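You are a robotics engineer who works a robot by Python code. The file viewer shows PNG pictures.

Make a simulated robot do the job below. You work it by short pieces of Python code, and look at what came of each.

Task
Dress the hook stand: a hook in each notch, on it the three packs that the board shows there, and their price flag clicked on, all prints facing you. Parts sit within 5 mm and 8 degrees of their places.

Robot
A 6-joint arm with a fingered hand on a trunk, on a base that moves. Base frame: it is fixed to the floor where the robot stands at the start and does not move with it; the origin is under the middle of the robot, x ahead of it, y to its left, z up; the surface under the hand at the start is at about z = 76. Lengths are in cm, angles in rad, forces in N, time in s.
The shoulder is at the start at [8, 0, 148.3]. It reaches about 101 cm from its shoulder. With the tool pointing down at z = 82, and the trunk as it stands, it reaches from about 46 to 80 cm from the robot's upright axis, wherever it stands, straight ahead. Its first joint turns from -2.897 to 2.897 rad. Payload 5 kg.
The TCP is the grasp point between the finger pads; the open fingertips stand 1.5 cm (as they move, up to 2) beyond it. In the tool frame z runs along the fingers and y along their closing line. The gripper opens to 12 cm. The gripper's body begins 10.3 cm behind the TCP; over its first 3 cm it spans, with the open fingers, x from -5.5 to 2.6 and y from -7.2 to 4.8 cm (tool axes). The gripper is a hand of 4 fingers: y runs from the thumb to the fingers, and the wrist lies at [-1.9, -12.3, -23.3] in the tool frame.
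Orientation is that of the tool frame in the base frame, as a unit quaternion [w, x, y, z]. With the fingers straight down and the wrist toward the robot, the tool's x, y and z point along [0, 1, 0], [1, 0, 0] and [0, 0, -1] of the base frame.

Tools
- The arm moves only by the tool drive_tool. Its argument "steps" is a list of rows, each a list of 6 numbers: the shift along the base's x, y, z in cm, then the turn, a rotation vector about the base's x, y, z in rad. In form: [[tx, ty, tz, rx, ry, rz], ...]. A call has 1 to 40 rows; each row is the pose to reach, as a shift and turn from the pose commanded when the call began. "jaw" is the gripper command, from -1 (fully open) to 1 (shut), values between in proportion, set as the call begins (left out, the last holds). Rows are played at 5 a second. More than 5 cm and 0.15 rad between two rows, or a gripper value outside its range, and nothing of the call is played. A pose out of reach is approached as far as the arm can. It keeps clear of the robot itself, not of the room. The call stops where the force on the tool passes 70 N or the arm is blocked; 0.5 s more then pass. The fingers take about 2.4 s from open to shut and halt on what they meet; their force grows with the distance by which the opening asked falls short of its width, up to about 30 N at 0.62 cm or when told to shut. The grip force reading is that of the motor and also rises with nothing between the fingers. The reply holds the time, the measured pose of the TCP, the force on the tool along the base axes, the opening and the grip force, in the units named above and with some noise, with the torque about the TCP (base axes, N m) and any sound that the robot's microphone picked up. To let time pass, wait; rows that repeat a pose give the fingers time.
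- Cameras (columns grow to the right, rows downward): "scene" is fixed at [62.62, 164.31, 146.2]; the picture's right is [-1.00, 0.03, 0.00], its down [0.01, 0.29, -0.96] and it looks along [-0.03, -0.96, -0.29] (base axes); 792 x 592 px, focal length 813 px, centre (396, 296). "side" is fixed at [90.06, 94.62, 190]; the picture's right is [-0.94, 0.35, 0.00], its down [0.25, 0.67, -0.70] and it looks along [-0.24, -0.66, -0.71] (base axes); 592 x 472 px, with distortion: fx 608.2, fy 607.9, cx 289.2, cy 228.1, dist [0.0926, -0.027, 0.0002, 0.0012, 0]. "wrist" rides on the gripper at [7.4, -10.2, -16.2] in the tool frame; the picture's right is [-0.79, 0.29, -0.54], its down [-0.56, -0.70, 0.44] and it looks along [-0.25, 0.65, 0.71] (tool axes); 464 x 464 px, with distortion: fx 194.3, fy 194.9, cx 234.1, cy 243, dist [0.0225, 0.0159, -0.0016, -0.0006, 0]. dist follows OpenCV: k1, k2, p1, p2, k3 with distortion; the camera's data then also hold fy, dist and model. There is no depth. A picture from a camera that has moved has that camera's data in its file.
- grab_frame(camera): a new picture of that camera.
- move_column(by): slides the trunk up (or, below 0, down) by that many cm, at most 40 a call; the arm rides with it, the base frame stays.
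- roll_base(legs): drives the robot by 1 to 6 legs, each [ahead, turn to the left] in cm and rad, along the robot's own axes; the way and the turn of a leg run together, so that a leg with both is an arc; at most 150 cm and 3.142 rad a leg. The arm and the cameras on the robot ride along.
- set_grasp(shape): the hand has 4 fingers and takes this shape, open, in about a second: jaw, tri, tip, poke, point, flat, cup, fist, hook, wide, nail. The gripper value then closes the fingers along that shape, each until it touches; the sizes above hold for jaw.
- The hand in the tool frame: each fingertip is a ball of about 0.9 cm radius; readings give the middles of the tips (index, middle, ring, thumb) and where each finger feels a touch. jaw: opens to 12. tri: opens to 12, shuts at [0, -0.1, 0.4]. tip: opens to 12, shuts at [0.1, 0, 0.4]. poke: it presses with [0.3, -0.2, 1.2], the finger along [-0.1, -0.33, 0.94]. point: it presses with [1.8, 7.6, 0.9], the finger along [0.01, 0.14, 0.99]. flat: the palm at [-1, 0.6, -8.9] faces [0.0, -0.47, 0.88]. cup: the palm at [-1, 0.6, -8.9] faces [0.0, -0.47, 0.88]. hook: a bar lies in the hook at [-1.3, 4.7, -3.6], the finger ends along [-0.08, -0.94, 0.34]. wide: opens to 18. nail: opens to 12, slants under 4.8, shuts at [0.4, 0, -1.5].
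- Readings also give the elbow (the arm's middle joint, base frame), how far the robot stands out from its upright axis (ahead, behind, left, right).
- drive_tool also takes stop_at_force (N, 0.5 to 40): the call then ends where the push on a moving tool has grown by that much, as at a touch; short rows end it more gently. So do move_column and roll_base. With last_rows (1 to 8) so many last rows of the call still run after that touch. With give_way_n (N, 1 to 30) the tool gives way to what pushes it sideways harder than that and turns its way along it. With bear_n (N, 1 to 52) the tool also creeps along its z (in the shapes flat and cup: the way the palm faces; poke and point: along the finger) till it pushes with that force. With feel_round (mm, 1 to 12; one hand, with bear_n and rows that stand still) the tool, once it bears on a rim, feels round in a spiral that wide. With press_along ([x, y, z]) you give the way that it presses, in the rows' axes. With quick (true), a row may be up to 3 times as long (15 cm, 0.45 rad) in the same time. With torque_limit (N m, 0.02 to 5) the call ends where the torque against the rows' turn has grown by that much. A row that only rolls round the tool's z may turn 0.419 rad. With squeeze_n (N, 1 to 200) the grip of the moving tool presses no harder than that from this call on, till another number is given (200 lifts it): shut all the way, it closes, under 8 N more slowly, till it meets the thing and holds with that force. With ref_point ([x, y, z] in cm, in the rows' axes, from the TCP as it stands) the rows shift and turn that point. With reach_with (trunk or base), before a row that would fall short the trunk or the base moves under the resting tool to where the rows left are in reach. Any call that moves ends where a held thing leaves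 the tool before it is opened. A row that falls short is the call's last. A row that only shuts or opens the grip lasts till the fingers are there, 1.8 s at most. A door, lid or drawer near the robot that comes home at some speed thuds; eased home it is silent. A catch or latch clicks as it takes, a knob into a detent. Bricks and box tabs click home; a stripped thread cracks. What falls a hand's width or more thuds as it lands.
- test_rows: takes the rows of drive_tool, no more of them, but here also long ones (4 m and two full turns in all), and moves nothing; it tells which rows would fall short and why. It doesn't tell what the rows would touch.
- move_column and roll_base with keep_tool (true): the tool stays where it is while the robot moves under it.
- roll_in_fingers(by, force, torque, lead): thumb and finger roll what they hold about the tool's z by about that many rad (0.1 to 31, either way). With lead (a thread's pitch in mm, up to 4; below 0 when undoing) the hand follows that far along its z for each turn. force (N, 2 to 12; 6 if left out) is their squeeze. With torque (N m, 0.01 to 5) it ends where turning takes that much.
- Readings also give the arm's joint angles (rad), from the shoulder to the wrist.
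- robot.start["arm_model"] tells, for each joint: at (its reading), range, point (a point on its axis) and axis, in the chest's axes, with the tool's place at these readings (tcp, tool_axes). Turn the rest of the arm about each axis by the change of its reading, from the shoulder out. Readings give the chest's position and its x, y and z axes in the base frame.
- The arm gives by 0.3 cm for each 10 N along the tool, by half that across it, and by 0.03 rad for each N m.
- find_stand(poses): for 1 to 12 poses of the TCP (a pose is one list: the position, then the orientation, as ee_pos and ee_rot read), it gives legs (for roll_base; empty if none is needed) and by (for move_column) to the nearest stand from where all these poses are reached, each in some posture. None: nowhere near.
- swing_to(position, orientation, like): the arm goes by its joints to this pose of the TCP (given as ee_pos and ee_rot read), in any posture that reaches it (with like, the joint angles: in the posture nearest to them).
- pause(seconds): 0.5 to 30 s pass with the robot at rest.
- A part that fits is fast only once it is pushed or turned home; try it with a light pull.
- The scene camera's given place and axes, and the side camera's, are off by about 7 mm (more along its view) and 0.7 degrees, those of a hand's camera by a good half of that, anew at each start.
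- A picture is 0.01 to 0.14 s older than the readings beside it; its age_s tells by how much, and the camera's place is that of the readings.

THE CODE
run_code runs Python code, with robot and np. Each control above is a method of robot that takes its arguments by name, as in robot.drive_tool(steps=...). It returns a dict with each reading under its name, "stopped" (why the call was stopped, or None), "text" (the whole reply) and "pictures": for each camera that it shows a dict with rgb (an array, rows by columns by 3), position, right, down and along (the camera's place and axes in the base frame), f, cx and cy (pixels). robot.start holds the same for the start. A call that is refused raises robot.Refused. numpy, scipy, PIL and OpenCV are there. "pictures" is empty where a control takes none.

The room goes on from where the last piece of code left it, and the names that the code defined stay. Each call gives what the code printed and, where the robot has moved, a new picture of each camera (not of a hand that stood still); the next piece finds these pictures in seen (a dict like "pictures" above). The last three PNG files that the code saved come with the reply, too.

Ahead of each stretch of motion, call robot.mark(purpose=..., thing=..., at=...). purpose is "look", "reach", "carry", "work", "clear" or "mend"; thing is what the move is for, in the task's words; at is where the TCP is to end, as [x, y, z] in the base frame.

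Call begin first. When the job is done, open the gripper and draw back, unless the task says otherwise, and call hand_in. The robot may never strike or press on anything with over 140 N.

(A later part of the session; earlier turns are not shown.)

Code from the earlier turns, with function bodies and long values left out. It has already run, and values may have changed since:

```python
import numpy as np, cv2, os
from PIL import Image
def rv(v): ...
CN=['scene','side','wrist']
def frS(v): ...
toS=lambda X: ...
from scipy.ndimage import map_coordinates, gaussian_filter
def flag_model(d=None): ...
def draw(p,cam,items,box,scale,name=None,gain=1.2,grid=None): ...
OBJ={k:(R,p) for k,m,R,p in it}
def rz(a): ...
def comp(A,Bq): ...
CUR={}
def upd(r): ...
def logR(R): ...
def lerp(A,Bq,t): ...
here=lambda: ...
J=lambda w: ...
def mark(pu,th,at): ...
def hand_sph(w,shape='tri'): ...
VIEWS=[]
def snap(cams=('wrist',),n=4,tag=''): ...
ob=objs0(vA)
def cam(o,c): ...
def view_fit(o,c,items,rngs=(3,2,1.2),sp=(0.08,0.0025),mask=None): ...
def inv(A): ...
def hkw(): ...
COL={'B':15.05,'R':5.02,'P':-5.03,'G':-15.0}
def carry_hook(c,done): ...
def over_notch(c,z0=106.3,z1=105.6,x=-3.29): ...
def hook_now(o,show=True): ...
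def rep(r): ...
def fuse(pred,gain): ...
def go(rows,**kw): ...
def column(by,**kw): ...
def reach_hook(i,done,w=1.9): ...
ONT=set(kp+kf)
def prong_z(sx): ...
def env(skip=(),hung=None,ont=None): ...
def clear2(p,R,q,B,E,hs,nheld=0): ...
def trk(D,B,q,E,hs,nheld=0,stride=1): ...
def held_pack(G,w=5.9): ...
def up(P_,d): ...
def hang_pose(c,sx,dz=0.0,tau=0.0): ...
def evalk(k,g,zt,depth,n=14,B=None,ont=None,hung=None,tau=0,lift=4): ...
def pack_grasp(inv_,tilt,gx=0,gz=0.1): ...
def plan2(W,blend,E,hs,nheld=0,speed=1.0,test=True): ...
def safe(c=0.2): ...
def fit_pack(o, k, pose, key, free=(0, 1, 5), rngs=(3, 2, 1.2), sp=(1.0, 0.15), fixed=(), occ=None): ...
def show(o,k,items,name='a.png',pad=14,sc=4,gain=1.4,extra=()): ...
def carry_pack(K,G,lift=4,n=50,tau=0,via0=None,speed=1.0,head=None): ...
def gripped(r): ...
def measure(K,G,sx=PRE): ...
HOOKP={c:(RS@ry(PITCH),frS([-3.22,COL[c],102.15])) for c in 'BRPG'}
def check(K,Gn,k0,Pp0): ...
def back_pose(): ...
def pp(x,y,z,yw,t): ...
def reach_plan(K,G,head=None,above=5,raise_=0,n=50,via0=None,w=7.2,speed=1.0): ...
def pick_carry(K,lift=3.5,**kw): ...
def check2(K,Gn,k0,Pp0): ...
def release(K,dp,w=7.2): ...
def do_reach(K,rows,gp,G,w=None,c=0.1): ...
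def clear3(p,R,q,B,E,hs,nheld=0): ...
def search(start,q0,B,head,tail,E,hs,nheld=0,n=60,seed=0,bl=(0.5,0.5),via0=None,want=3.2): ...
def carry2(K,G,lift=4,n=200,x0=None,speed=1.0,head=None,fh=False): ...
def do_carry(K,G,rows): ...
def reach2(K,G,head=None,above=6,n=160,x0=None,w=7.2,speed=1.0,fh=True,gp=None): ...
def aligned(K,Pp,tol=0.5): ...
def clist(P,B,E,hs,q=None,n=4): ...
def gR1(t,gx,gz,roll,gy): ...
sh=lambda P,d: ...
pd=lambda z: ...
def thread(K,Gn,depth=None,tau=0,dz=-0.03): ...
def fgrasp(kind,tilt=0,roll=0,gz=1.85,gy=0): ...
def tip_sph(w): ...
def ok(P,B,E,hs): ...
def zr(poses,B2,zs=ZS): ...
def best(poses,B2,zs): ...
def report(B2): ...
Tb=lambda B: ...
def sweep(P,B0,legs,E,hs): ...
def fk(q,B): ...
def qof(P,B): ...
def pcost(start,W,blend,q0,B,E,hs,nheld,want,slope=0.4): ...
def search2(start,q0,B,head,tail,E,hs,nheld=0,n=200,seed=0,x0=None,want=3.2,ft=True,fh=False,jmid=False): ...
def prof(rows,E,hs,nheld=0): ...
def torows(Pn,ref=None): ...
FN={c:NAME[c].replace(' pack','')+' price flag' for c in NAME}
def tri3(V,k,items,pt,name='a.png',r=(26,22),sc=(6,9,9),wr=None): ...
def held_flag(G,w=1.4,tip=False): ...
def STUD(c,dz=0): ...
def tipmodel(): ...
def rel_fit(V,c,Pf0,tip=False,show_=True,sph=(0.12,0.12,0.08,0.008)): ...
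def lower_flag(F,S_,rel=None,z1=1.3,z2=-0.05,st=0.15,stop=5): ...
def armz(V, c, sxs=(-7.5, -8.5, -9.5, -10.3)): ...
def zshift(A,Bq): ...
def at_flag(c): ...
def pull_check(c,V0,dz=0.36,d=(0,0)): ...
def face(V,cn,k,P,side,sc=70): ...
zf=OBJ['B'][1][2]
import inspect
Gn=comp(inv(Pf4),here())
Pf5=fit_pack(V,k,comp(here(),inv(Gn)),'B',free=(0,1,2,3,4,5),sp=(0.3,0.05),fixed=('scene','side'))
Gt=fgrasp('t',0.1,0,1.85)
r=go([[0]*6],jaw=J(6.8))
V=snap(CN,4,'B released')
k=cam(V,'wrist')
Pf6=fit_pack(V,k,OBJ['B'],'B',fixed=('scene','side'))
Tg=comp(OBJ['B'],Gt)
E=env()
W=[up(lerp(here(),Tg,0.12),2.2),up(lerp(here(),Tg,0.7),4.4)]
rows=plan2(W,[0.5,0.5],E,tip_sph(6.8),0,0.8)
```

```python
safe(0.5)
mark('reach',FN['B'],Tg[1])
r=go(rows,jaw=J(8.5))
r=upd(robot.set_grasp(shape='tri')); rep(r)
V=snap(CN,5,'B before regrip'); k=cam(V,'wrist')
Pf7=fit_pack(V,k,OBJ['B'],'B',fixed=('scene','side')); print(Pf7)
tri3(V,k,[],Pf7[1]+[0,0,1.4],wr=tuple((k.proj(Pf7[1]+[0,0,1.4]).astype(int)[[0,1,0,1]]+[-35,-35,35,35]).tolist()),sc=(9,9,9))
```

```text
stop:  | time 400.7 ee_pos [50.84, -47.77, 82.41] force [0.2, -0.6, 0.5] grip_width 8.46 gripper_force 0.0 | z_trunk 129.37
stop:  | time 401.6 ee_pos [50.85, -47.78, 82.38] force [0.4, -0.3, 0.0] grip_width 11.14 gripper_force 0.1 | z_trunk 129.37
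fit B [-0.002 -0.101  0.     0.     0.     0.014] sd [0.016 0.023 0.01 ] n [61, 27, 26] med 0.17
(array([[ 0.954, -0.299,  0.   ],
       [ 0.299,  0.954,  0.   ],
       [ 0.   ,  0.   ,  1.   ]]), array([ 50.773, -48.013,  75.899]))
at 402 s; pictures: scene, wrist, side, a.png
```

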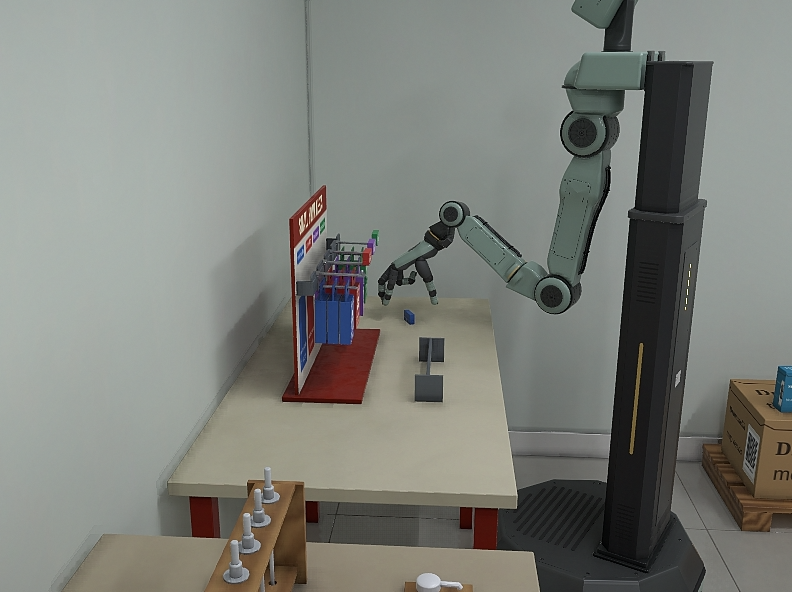

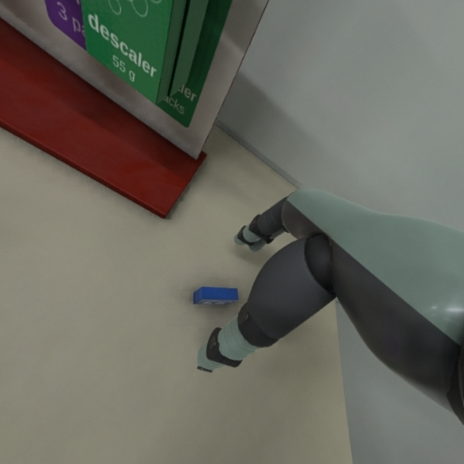

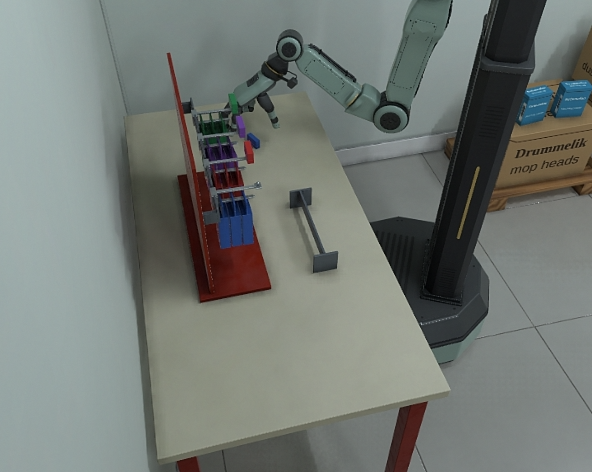

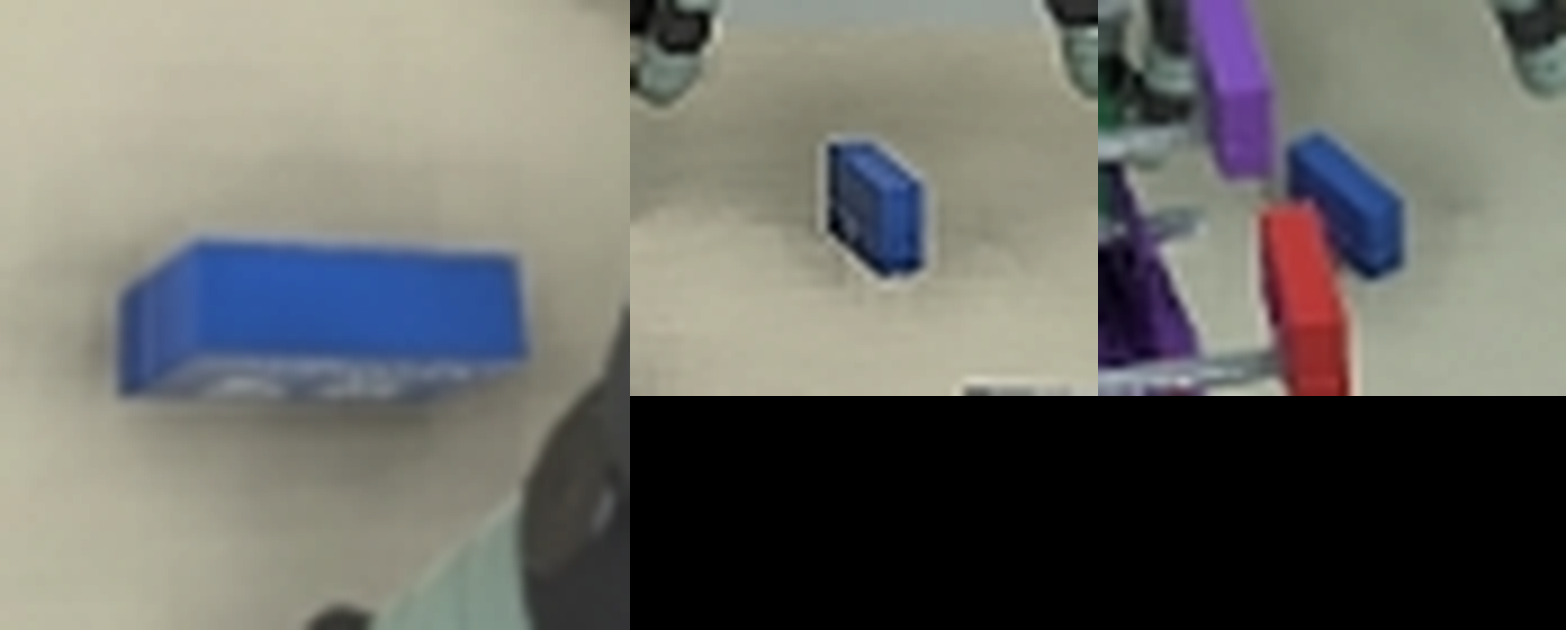

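```python
OBJ['B']=lerp(Pf6,Pf7,0.6); Tg=comp(OBJ['B'],Gt); E=env()
W=[up(Tg,2.4),Tg]
rows=plan2(W,[0.5,0.5],E,hand_sph(3.2),0,0.6); prof(rows,E,hand_sph(3.2))
safe(0.4)
r=go(rows,jaw=J(3.2))
Pf,t=at_flag('B'); print(comp(inv(Pf),here()),Gt)
```

```text
9 rows {'joint': (0.28, 4, 0.8), 'clear': (0.82, 'fB/15', 0.96), 'mid': 1.0, 'sing': 1.63, 'q': array([ 0.1 ,  0.11,  1.92,  0.58, -1.69, -0.78]), 'score': 0.3922380224860737}
[-21 -33  82] fB/5 2.41 s4.3 | [-21 -33  82] fB/5 2.24 s4.1 | [-21 -33  82] fB/5 2.04 s3.8 | [-21 -33  81] fB/5 1.86 s3.3 | [-20 -33  81] fB/5 1.68 s2.8 | [-20 -33  81] fB/5 1.44 s2.2 | [-20 -33  80] fB/15 1.12 s1.7 | [-20 -33  79] fB/15 0.82 s1.6 | [-20 -33  78] table/5 0.80 s1.6
stop:  | time 406.3 ee_pos [50.76, -48.17, 78.28] force [-0.7, -0.1, 0.5] grip_width 3.45 gripper_force 0.1 | z_trunk 129.37
fit B [-0.041 -0.038  0.     0.     0.    -0.01 ] sd [0.036 0.02  0.022] n [34] med 0.05
tips in flag frame [[2.61, 1.07, 2.06], [2.63, -1.09, 1.81], [-2.56, -0.01, 2.01]]
(array([[-0.009,  1.   , -0.001],
       [ 0.995,  0.009,  0.101],
       [ 0.101, -0.   , -0.995]]), array([ 0.045, -0.083,  2.33 ])) (array([[ 0.   ,  1.   ,  0.   ],
       [ 0.995,  0.   ,  0.1  ],
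       [ 0.1  ,  0.   , -0.995]]), array([ 0.08 , -0.042,  2.268]))
at 406 s; pictures: scene, wrist, side, a.png
```

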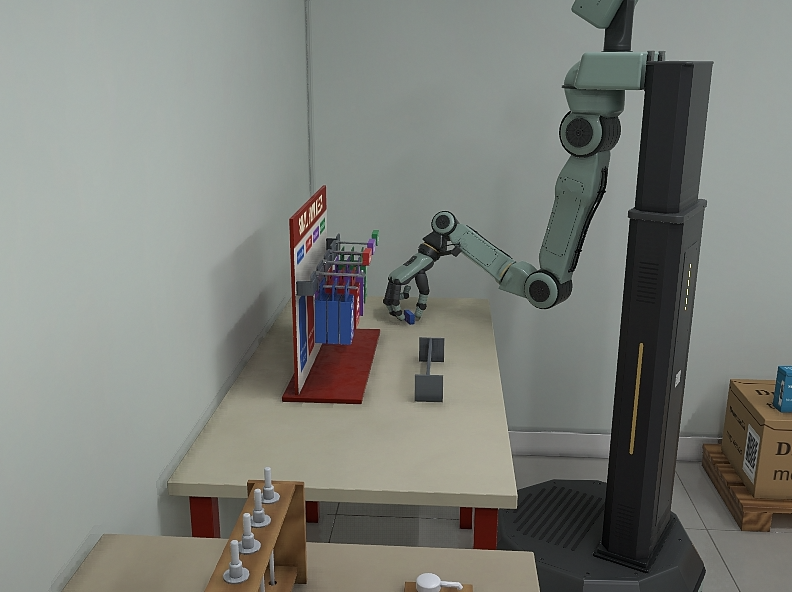

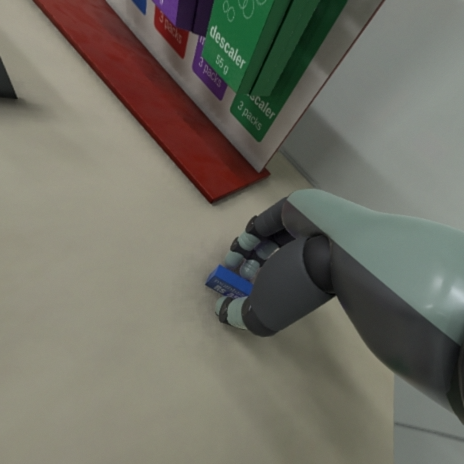

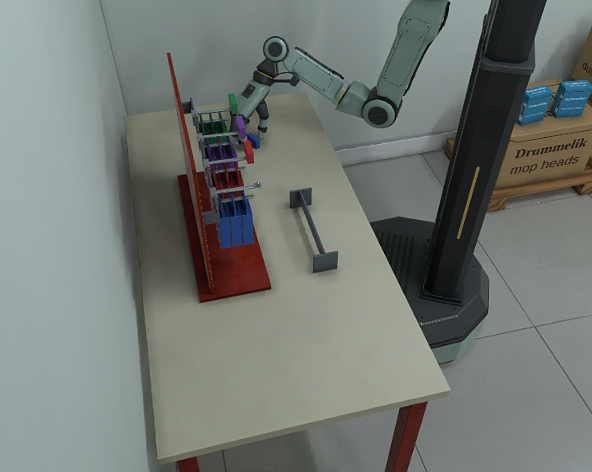

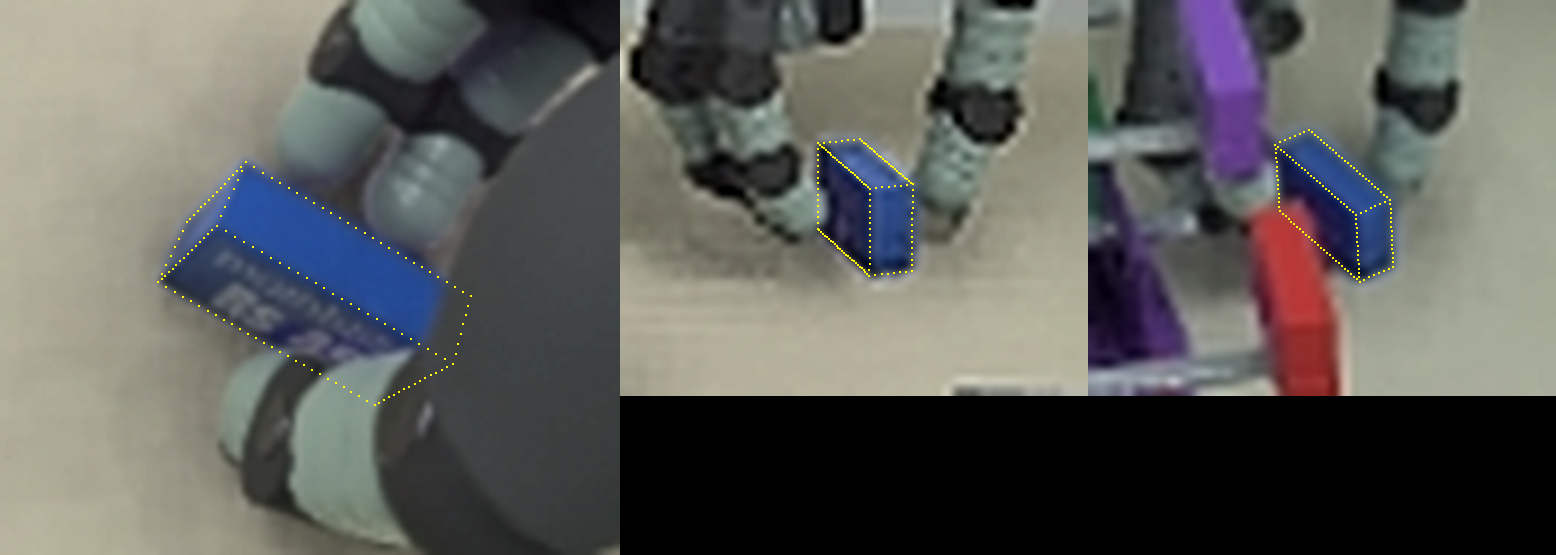

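```python
r=go([[0]*6],jaw=1,squeeze_n=12)
Gh=comp(inv((Pf[0],Pf[1]+Pf[0]@[-0.05,0,0])),here()); ONT.discard('B')
V=snap(CN,4,'B pinched'); k=cam(V,'wrist'); Pf8=fit_pack(V,k,comp(here(),inv(Gh)),'B',free=(0,1,2,3,4,5),sp=(0.15,0.03)); tri3(V,k,[(flag_model(),*Pf8)],Pf8[1]+[0,0,1.4])
hs,nhd=held_flag(Gh); T=comp(STUD('B',3.6),Gh); E=env()
for dz in (10,13,16,18,20):
    B2=CUR['B'][:3]+(CUR['B'][3]+dz,)
    q=qof(T,B2); q0=qof(up(here(),dz),B2)
    print(dz,clist(T,B2,E,hs,n=3),'self',clear3(T[1],T[0],q,B2,E,hs,nhd), '| start',clist(up(here(),dz),B2,E,hs,n=2))
```

```text
stop:  | time 408.2 ee_pos [50.76, -48.17, 78.3] force [-0.9, 0.1, 0.1] mean force [0.03, 0.06, 0.04] grip_width 1.12 gripper_force 12.2 touch [[1.27, 0.42, 0.55], [-1.1, 0.36, 0.33], None, [-0.01, -0.9, 0.35]] | z_trunk 129.37
fit B [-0.105 -0.034 -0.043 -0.012  0.014 -0.012] sd [0.082 0.043 0.134 0.017 0.017 0.023] n [21] med 0.12
10 studB/34 2.56 armB/34 3.36 flagR/32 5.36 q [-1.16  0.54  1.93 -0.33 -1.84  0.49] self (2.556806573101997, 5.6615266861936595) | start table/32 9.94 hungG/2 13.35 q [ 0.1   0.11  1.92  0.58 -1.7  -0.78]
13 studB/34 2.56 armB/34 3.36 flagR/32 5.36 q [-1.16  0.49  1.91 -0.33 -1.78  0.52] self (2.556806573101997, 5.916130353081393) | start table/32 12.94 flagG/4 13.18 q [ 0.1   0.11  1.92  0.58 -1.7  -0.78]
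16 studB/34 2.56 armB/34 3.36 flagR/32 5.36 q [-1.16  0.44  1.88 -0.32 -1.7   0.54] self (2.556806573101997, 6.1707152890526205) | start flagG/4 13.15 hungG/2 13.47 q [ 0.1   0.11  1.92  0.58 -1.7  -0.78]
18 studB/34 2.56 armB/34 3.36 flagR/32 5.36 q [-1.16  0.41  1.85 -0.32 -1.66  0.56] self (2.556806573101997, 6.339076518211555) | start flagG/2 13.00 tabsG/2 13.83 q [ 0.1   0.11  1.92  0.58 -1.7  -0.78]
20 studB/34 2.56 armB/34 3.36 flagR/32 5.36 q [-1.16  0.39  1.83 -0.32 -1.61  0.58] self (2.556806573101997, 6.5055022651153935) | start flagG/2 12.94 tabsG/2 14.00 q [ 0.1   0.11  1.92  0.58 -1.7  -0.78]
at 408 s; pictures: scene, wrist, side, a.png
```

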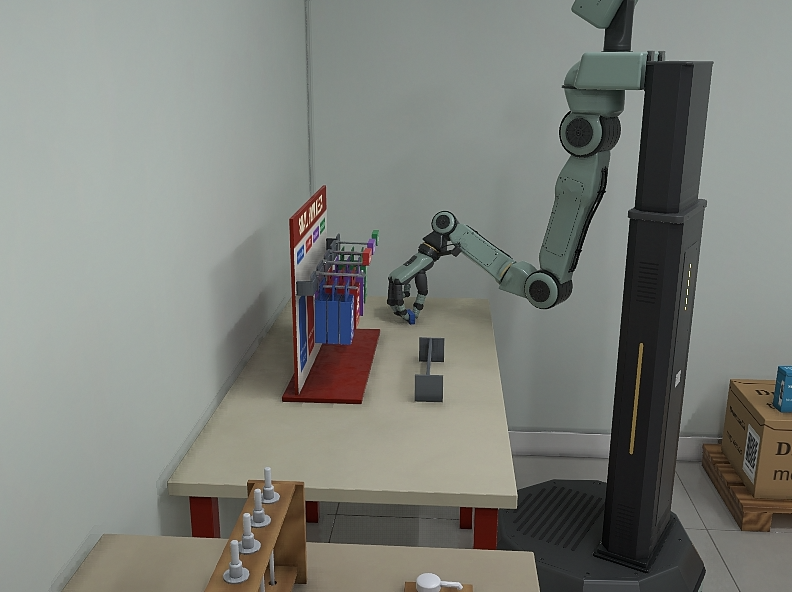

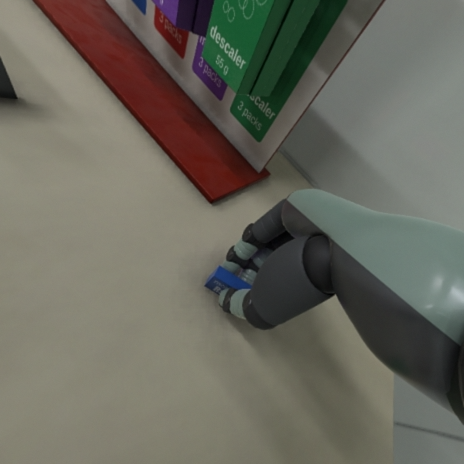

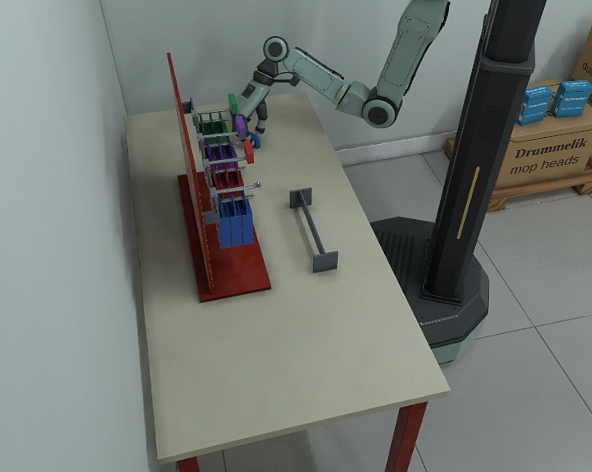

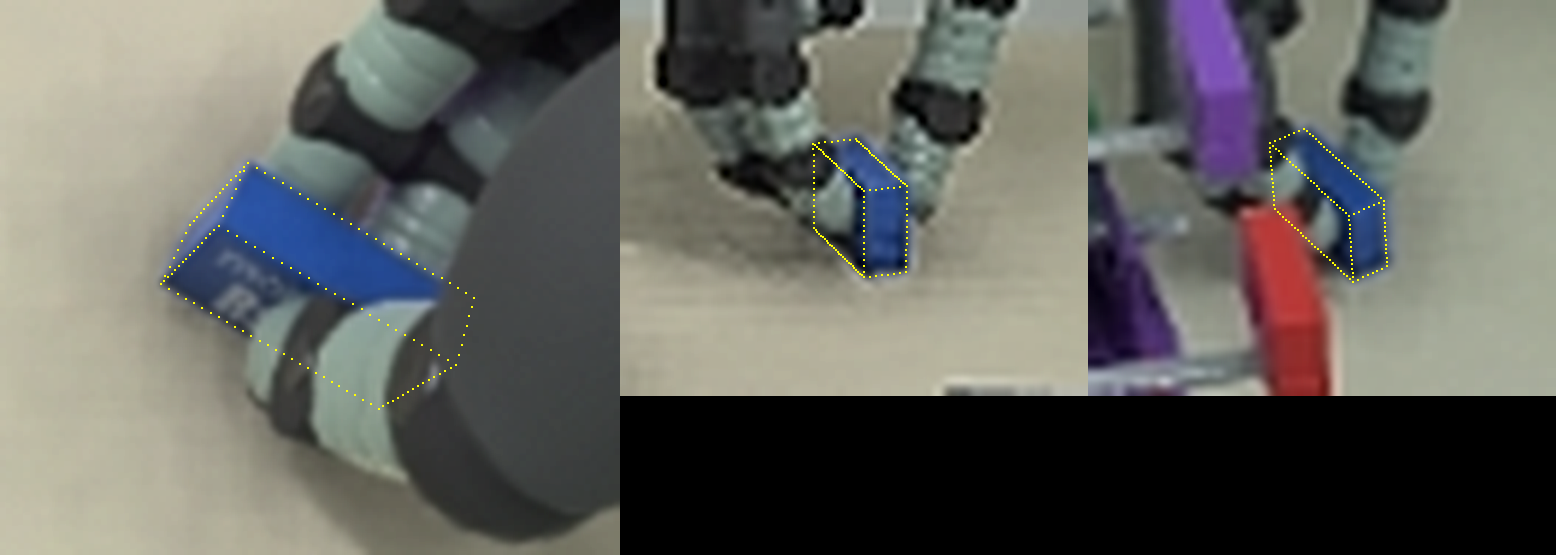

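```python
Gh=comp(inv((Pf[0],Pf[1]+Pf[0]@[-0.15,-0.02,0])),here())
hs,nhd=held_flag(Gh); T=comp(STUD('B',3.6),Gh); E=env()
mark('carry',FN['B'],comp(STUD('B',0),Gh)[1])
r=column(17)
W,bl=search2(here(),CUR['q'],CUR['B'],[],[sh(T,[-2.5,-4.5,1.6]),T],E,hs,nhd,n=150,want=3.2)
rows=plan2(W,bl,E,hs,nhd,0.9); prof(rows,E,hs,nhd)
```

```text
stop:  | time 410.8 ee_pos [50.92, -48.07, 95.19] force [0.3, 0.4, -0.1] grip_width 1.14 gripper_force 11.8 touch [[1.2, 0.56, 0.47], [-1.11, 0.42, 0.42], None, [-0.02, -0.97, 0.33]] | z_trunk 146.14
cost 0.03 rows 12 [-7.71  4.5  -0.58 -0.01 -0.17 -0.   -3.19 -0.76 -0.84 -0.06 -0.19 -0.01  0.    0.    0.    0.    0.    0.  ]
17 rows {'joint': (0.155, 2, 0.48), 'clear': (1.62, 'self', 0.0), 'mid': 2.1, 'sing': 1.4, 'q': array([-1.16,  0.43,  1.86, -0.32, -1.69,  0.55]), 'score': 0.8276947482482087}
[-21 -32  95] flagG/2 12.29 s1.8 | [-21 -30  96] flagG/2 10.44 s2.2 | [-22 -27  97] flagG/2 7.79 s2.9 | [-22 -23  98] flagG/7 5.32 s3.6 | [-23 -20  99] flagG/7 3.45 s4.3 | [-24 -16 100] flagG/7 3.69 s2.7 | [-24 -12 101] flagG/7 4.21 s2.1 | [-24  -8 102] flagP/7 4.80 s2.6 | [-24  -5 103] flagP/7 5.01 s4.1 | [-23  -1 104] flagP/6 5.07 s5.9 | [-22   2 106] flagR/6 4.72 s6.3 | [-20   6 107] flagR/5 4.17 s6.3 | [-18   9 108] flagR/5 3.25 s6.3 | [-16  12 108] flagR/32 3.39 s6.3 | [-14  13 108] studB/36 2.85 s6.2 | [-13  15 108] studB/34 2.62 s6.2 | [-13  15 108] studB/34 2.56 s6.2
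at 411 s; pictures: scene, wrist, side
```

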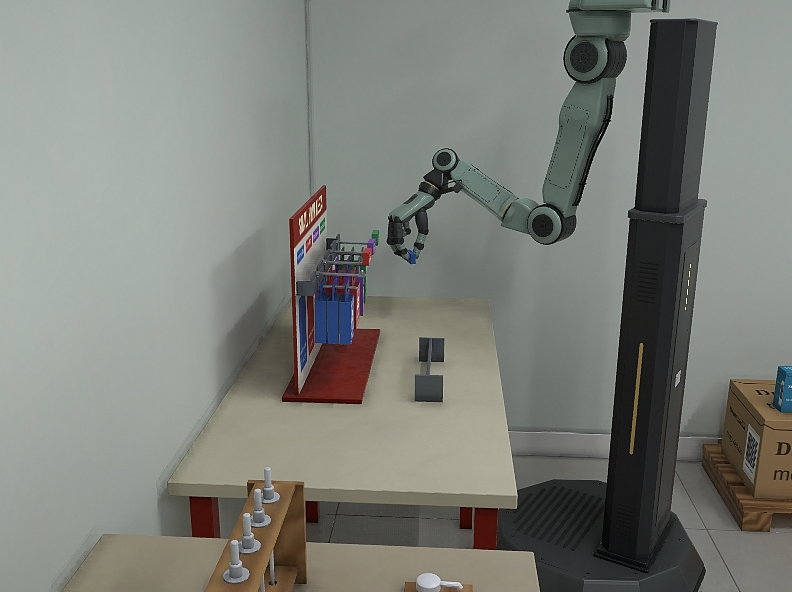

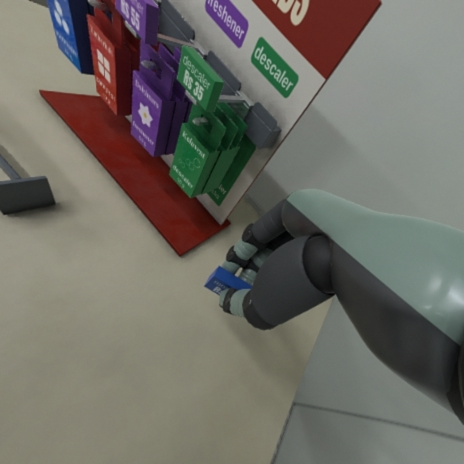

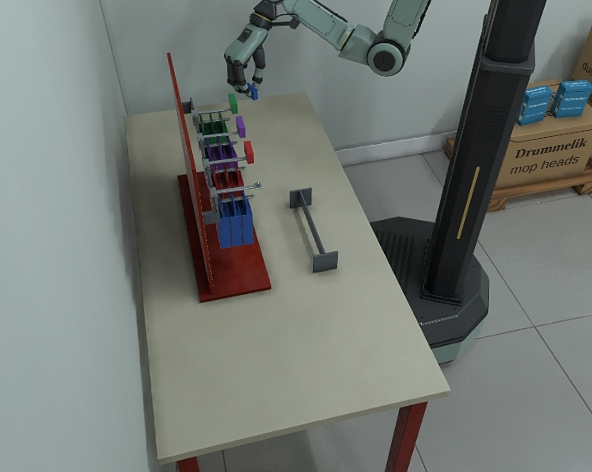

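```python
safe(1.0)
r=go(rows)
V=snap(CN,6,'B over stud'); F,S_,k=rel_fit(V,'B',comp(here(),inv(Gh)))
```

```text
stop:  | time 414.7 ee_pos [63.7, -1.09, 107.89] force [0.1, -0.7, 0.4] grip_width 1.1 gripper_force 12.3 touch [[1.13, 0.54, 0.36], [-1.07, 0.4, 0.41], None, [-0.05, -0.9, 0.25]] | z_trunk 146.14
flag [-0.188 -0.051 -0.063  0.002 -0.006  0.012] hook [-0.029 -0.     0.086 -0.003] cam [-0.123  0.009 -0.017  0.002  0.001  0.   ] n [38, 5, 26, 38, 2, 50, 19]
REL [ 0.032 -0.084  3.47 ] sd [0.098 0.052 0.081] turn [ 0.002 -0.002  0.017]
at 415 s; pictures: scene, wrist, side, a.png
```

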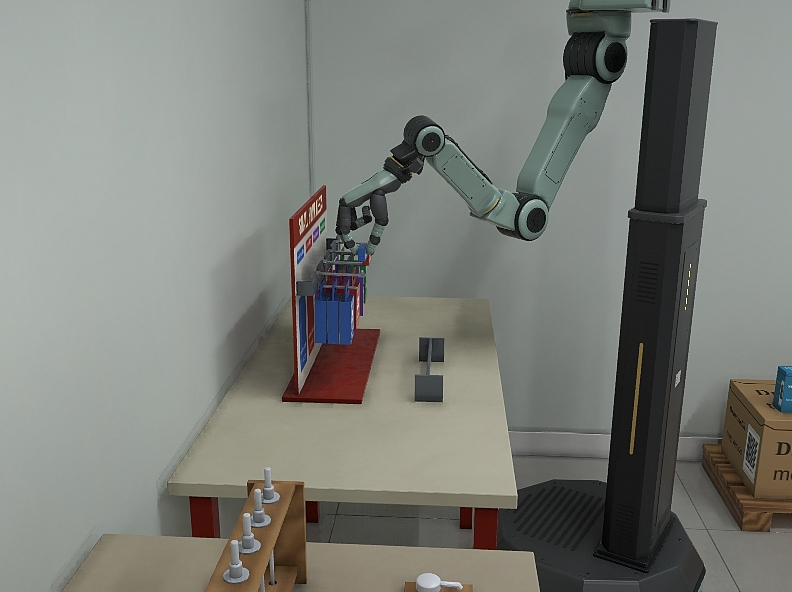

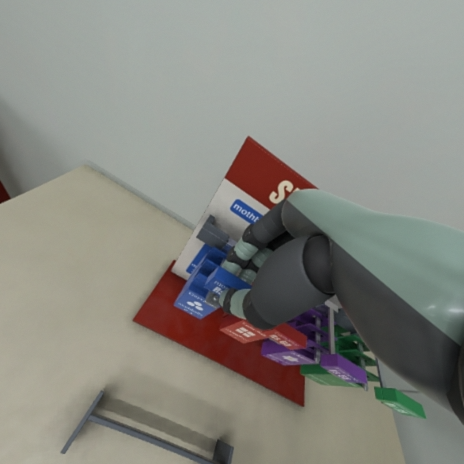

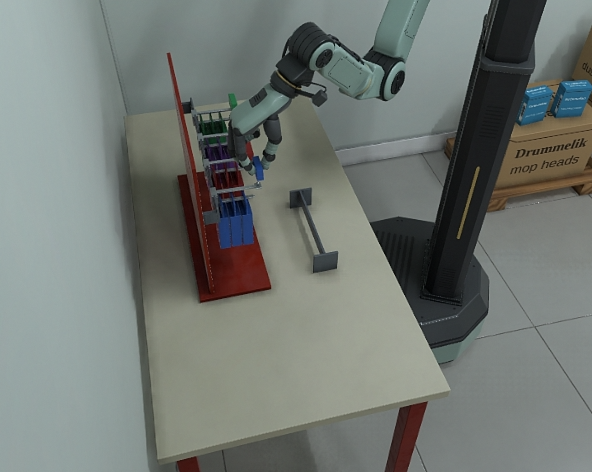

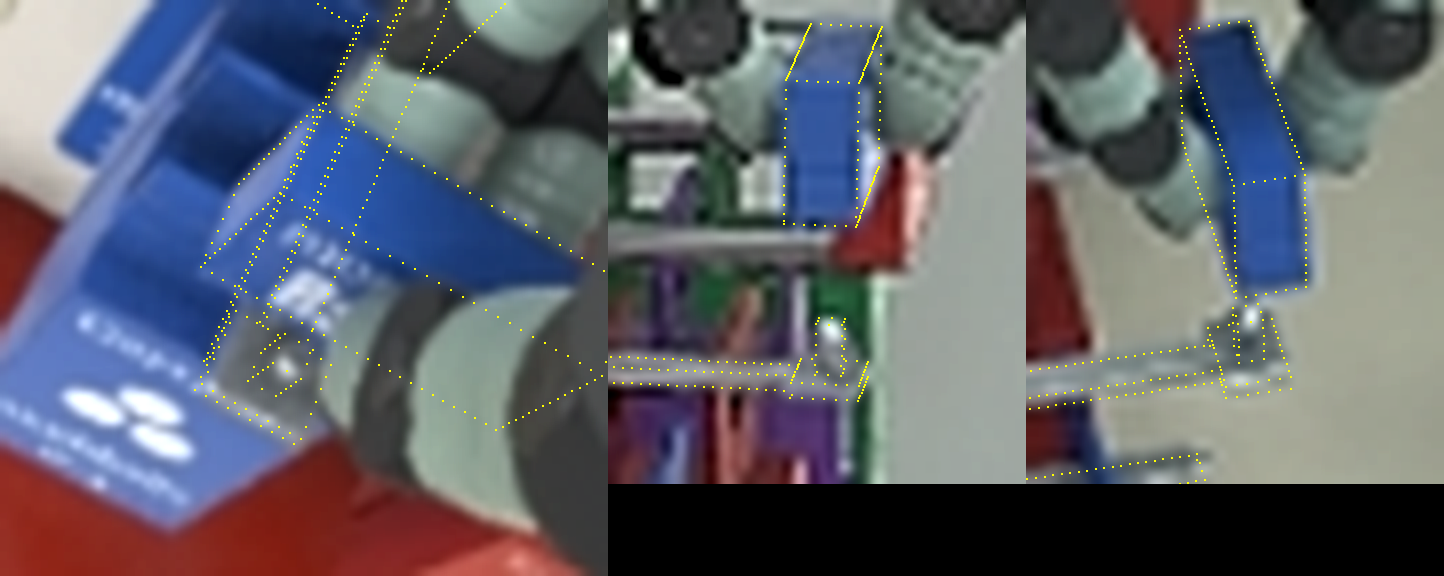

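```python
mark('work',FN['B'],comp(STUD('B',0),Gh)[1])
r,Gn=lower_flag(F,S_,rel=(rv(np.array([0.0,-0.002,0.012])),np.array([0.03,-0.12,3.47])),z2=-0.25,stop=7)
V=snap(CN,6,'B pressed'); F2,S2,k=rel_fit(V,'B',comp(here(),inv(Gn)))
```

```text
stop: stopped in row 12: the force on the tool changed by as much  | time 417.6 ee_pos [63.58, -0.87, 105.32] force [0.1, -0.3, 1.7] grip_width 1.09 gripper_force 11.9 touch [[1.09, 0.53, 0.44], [-1.01, 0.41, 0.43], None, [-0.06, -1.04, 0.34]] | z_trunk 146.02
flag rel stud by the arm [-0.08  0.07  0.92] 15 rows
flag [ 0.181  0.078  0.003 -0.012 -0.063  0.014] hook [ 0.03  -0.114  0.046 -0.003] cam [ 0.001 -0.046  0.043  0.001 -0.     0.   ] n [34, 2, 29, 38, 2, 47, 16]
REL [0.038 0.26  0.957] sd [0.102 0.098 0.084] turn [-0.011 -0.065  0.011]
at 418 s; pictures: scene, wrist, side, a.png
```

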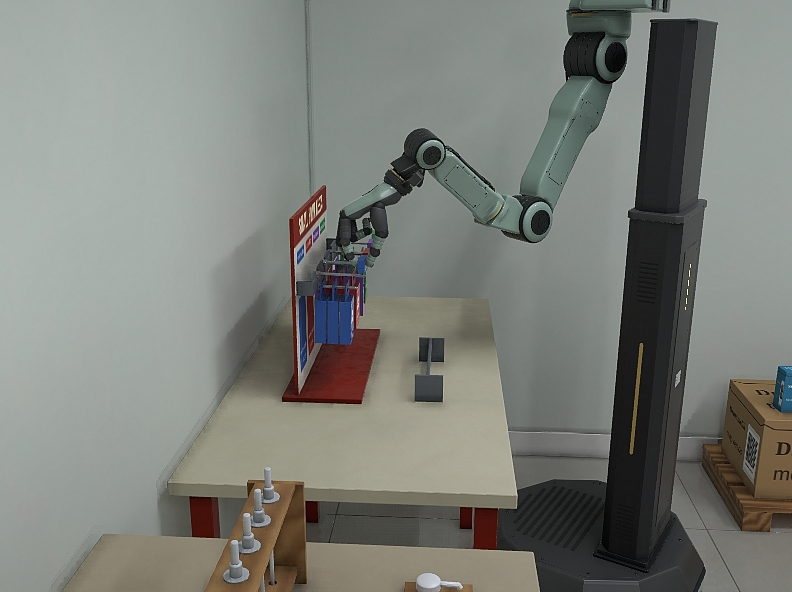

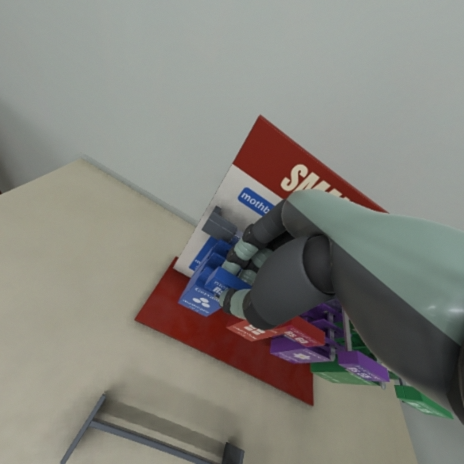

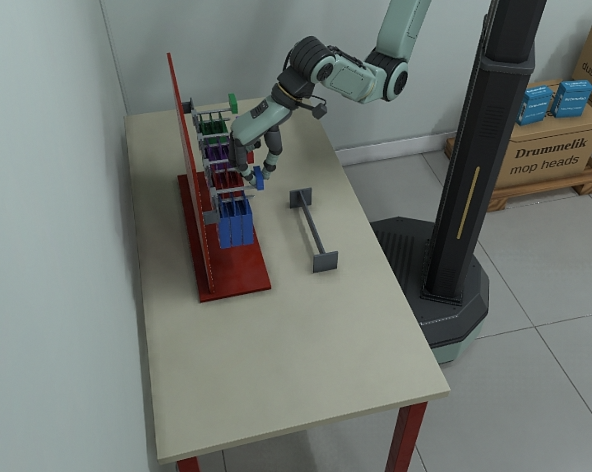

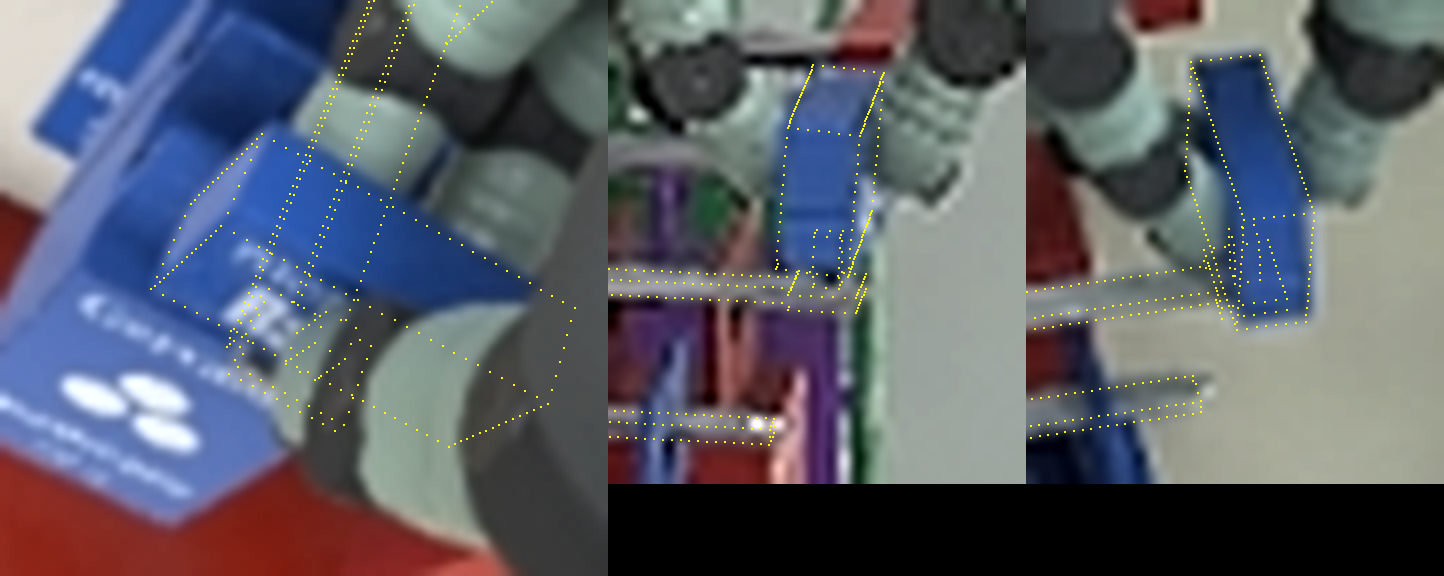

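```python
print([ (i,v['tag']) for i,v in enumerate(VIEWS)][-40:])
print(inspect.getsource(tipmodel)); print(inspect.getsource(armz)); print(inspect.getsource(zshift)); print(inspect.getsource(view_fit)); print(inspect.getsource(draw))
print(CUR['r']['torque'])
```

```text
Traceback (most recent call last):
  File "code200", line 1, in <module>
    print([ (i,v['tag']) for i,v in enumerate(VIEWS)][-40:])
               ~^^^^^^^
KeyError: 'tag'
at 418 s; pictures: none, as the robot has not moved
```

```python
def crops(V,c,items=[]):
    out=[]; P=STUD(c,0.6)[1]
    for cn,rr,s_ in (('wrist',26,9),('scene',13,18),('side',13,18)):
        k_=cam(V,cn); u=k_.proj(P).astype(int); out.append(draw(V[cn],k_,items,(u[0]-rr,u[1]-rr,u[0]+rr,u[1]+rr),s_,None,1.5))
    return np.hstack(out)
Image.fromarray(np.vstack([crops(VIEWS[i],'B') for i in (107,108)])).save('a.png')
Image.fromarray(np.vstack([crops(VIEWS[i],'R') for i in (85,86)])).save('b.png')
print('arm z shift',zshift(armz(VIEWS[107],'B'),armz(VIEWS[108],'B')))
# shift of the hook arm in the side picture
def sideprof(V,c,sxs=(-6,-7.5,-8.5,-9.5)):
    k_=cam(V,'side'); out=[]
    for sx in sxs:
        ys=np.arange(-1.3,1.301,0.02); P=np.array([frS([sx+d,COL[c]+y,101.8]) for y in ys for d in (-.3,0,.3)]); u=k_.proj(P)
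        out.append(np.stack([map_coordinates(V['side']['rgb'][...,i].astype(float),[u[:,1],u[:,0]],order=1) for i in range(3)],-1).reshape(len(ys),3,3).mean(1))
    return np.array(out)
print('arm y shift (side)',zshift(sideprof(VIEWS[107],'B'),sideprof(VIEWS[108],'B')))
for i in (107,108):
    k_=view_fit(VIEWS[i],'wrist',[ob['S']],sp=(0.15,0.003)); print(i,toS(k_.p),toS(VIEWS[i]['pose'][1]),logR(k_.R))
```

```text
arm z shift [-0.02  0.    0.   -0.02]
arm y shift (side) [0.02 0.02 0.   0.  ]
view [-0.122  0.084 -0.025  0.     0.003  0.003] med 0.14 149
107 [-23.599  20.732 124.452] [-12.701  14.942 107.874] [-2.301  1.537 -1.076]
view [-0.084  0.072  0.021  0.     0.002 -0.001] med 0.19 189
108 [-23.519  21.16  121.963] [-12.751  15.122 105.32 ] [-2.287  1.563 -1.079]
at 418 s; pictures: a.png, b.png
```

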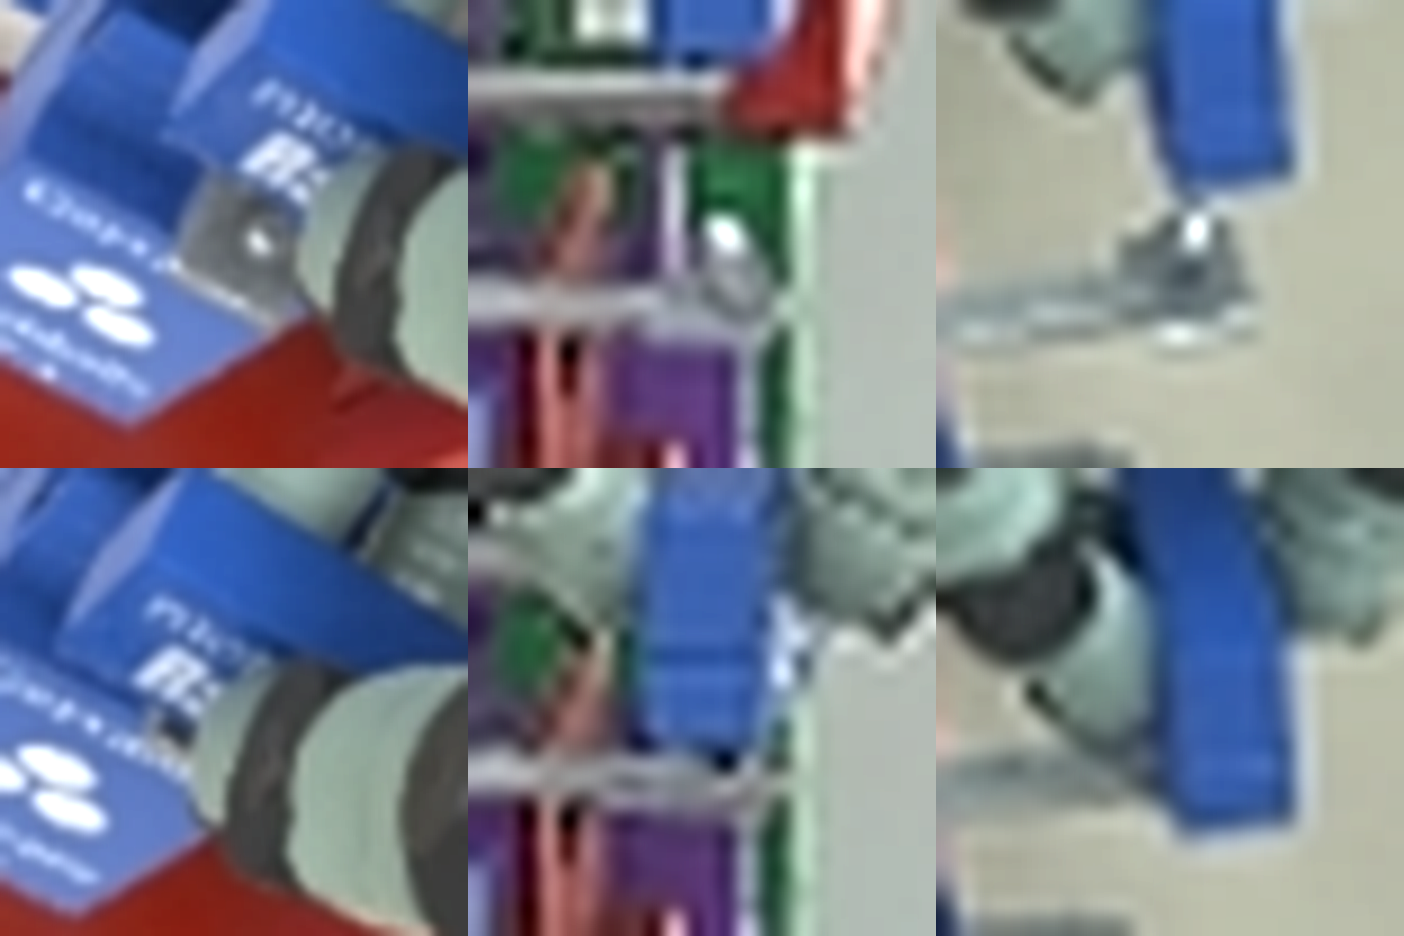

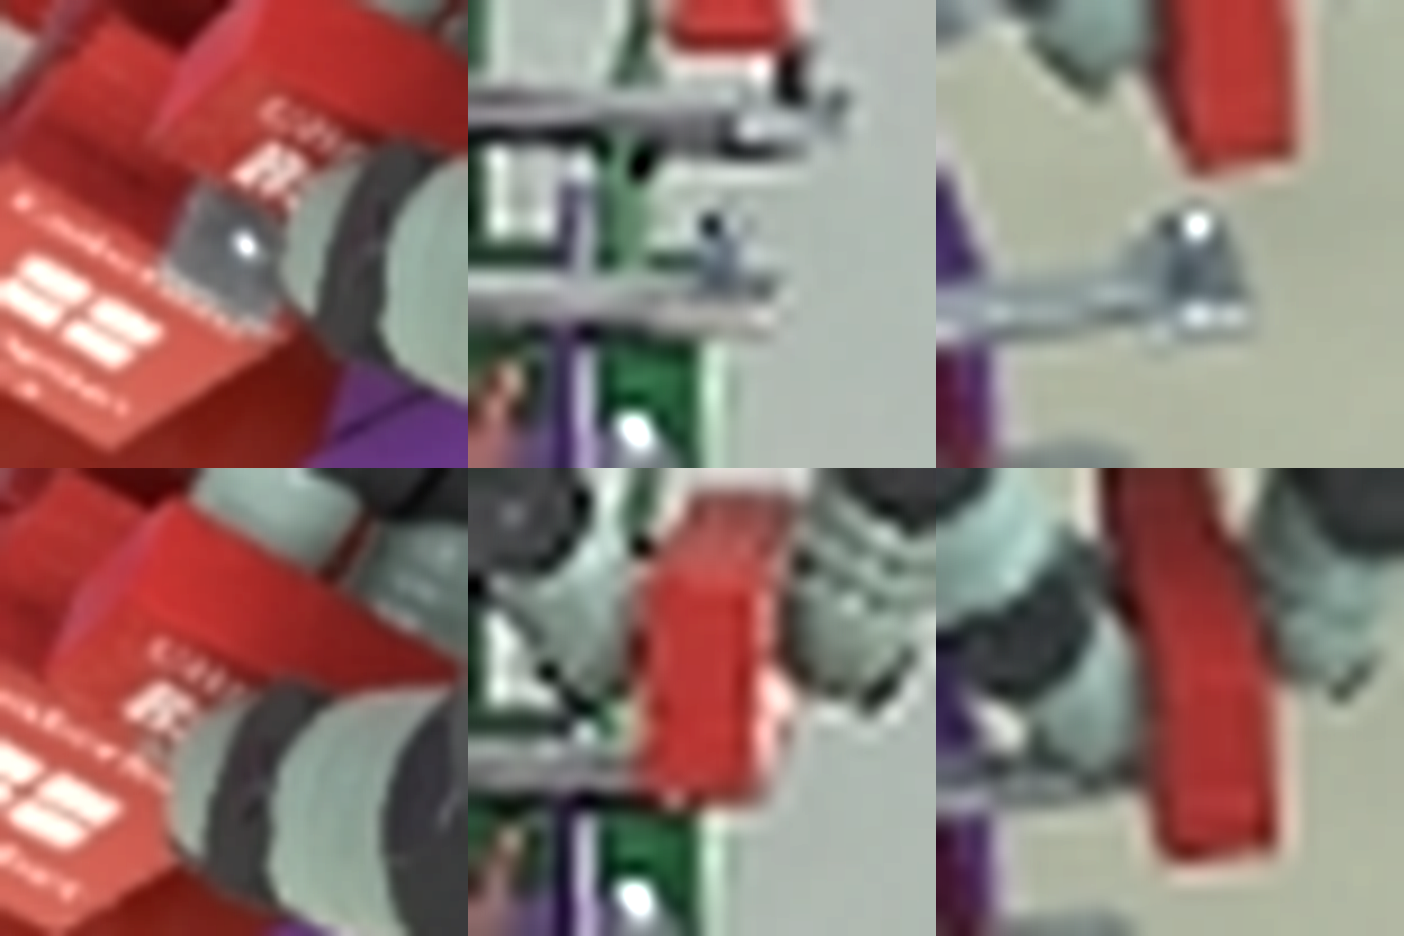

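```python
H0=HOOKP['B']; 
print('S_ (107)',toS(S_[1]),' nominal',toS(STUD('B')[1]))
HOOKP['B']=(S_[0],S_[1]-S_[0]@[-9.72,0,0])
for i,P0 in ((107,F),(108,F2)):
    Fi,Si,ki=rel_fit(VIEWS[i],'B',P0,show_=False,sph=(0.02,0.02,0.02,0.002)); print(i,'flag S',toS(Fi[1]))
    b=cam(VIEWS[i],'wrist'); Pc=comp(inv((b.R,b.p)),VIEWS[i]['pose']); Pt_=comp((ki.R,ki.p),Pc); print('  tcp by cam',toS(Pt_[1]),'by arm',toS(VIEWS[i]['pose'][1]),'hand in flag',comp(inv(Fi),Pt_)[1],logR(comp(inv(Fi),Pt_)[0]@Gt[0].T))
    if i==108: F3=Fi
for i,cc in ((80,'G'),(86,'R'),(93,'P')):
    Fi,Si,ki=rel_fit(VIEWS[i],cc,STUD(cc,0),show_=False,sph=(0.05,0.05,0.05,0.004))
for i,cc in ((79,'G'),(85,'R'),(92,'P')):
    Fi,Si,ki=rel_fit(VIEWS[i],cc,STUD(cc,3.6),show_=False); print('    tcp move',toS(VIEWS[i+1]['pose'][1])-toS(VIEWS[i]['pose'][1]))
```

```text
S_ (107) [-12.966  15.05  101.993]  nominal [-12.937  15.05  101.907]
flag [ 0.054 -0.001 -0.034 -0.01  -0.031  0.005] hook [-0.001 -0.004  0.007 -0.   ] cam [-0.019 -0.012  0.025  0.002  0.     0.001] n [30, 5, 26, 36, 2, 50, 19]
REL [ 0.085 -0.08   3.427] sd [0.039 0.039 0.052] turn [-0.008 -0.034  0.022]
107 flag S [-12.967  14.965 105.429]
  tcp by cam [-12.719  14.963 107.887] by arm [-12.701  14.942 107.874] hand in flag [ 0.391 -0.029  2.439] [ 0.011  0.038 -0.008]
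flag [ 0.037 -0.006 -0.018 -0.01  -0.011  0.007] hook [ 0.001 -0.005  0.005 -0.   ] cam [-0.013 -0.033  0.03   0.001  0.     0.   ] n [35, 3, 29, 40, 1, 47, 16]
REL [0.132 0.146 0.892] sd [0.036 0.051 0.054] turn [-0.021 -0.076  0.018]
108 flag S [-12.854  15.19  102.894]
  tcp by cam [-12.761  15.103 105.344] by arm [-12.751  15.122 105.32 ] hand in flag [ 0.337 -0.144  2.426] [ 0.024  0.079 -0.019]
flag [-0.123  0.102  0.033 -0.009  0.048  0.004] hook [ 0.019 -0.012  0.028 -0.   ] cam [ 0.083 -0.012  0.018  0.    -0.001  0.   ] n [37, 2, 13, 31, 0, 39, 14]
REL [-0.142  0.113  0.009] sd [0.056 0.073 0.069] turn [-0.009  0.048  0.004]
flag [-0.086 -0.016  0.093 -0.007  0.012 -0.024] hook [ 0.013 -0.029  0.043 -0.001] cam [ 0.103 -0.02   0.092  0.002 -0.002  0.001] n [37, 4, 25, 38, 0, 46, 15]
REL [-0.098  0.012  0.053] sd [0.043 0.068 0.062] turn [-0.007  0.012 -0.023]
flag [ 0.117  0.095  0.083  0.008 -0.071  0.023] hook [-0.015  0.004 -0.012 -0.   ] cam [ 0.023  0.002 -0.011  0.001 -0.     0.   ] n [30, 3, 15, 16, 3, 43, 14]
REL [0.134 0.091 0.092] sd [0.058 0.065 0.084] turn [ 0.009 -0.071  0.024]
flag [ 0.149 -0.1   -0.001  0.006 -0.023  0.039] hook [-0.021  0.084  0.01  -0.001] cam [ 0.023  0.02   0.025  0.002 -0.     0.001] n [38, 9, 19, 32, 0, 42, 17]
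REL [ 0.26  -0.184  3.584] sd [0.11  0.044 0.089] turn [ 0.006 -0.023  0.04 ]
    tcp move [-0.089  0.19  -3.62 ]
flag [-0.143  0.04   0.06   0.016 -0.015  0.063] hook [-0.031 -0.061  0.077 -0.003] cam [-0.033  0.029  0.03   0.     0.     0.   ] n [35, 5, 25, 35, 1, 47, 18]
REL [-0.022  0.101  3.585] sd [0.098 0.048 0.078] turn [ 0.016 -0.015  0.066]
    tcp move [ 0.173 -0.099 -3.732]
flag [ 0.062  0.026  0.058  0.01  -0.043  0.021] hook [-0.035 -0.021  0.026  0.001] cam [-0.044 -0.04   0.014  0.001  0.    -0.   ] n [38, 24, 15, 31, 0, 43, 18]
REL [0.188 0.046 3.628] sd [0.099 0.054 0.091] turn [ 0.01  -0.043  0.021]
    tcp move [-0.015 -0.009 -3.704]
at 418 s; pictures: none, as the robot has not moved
```

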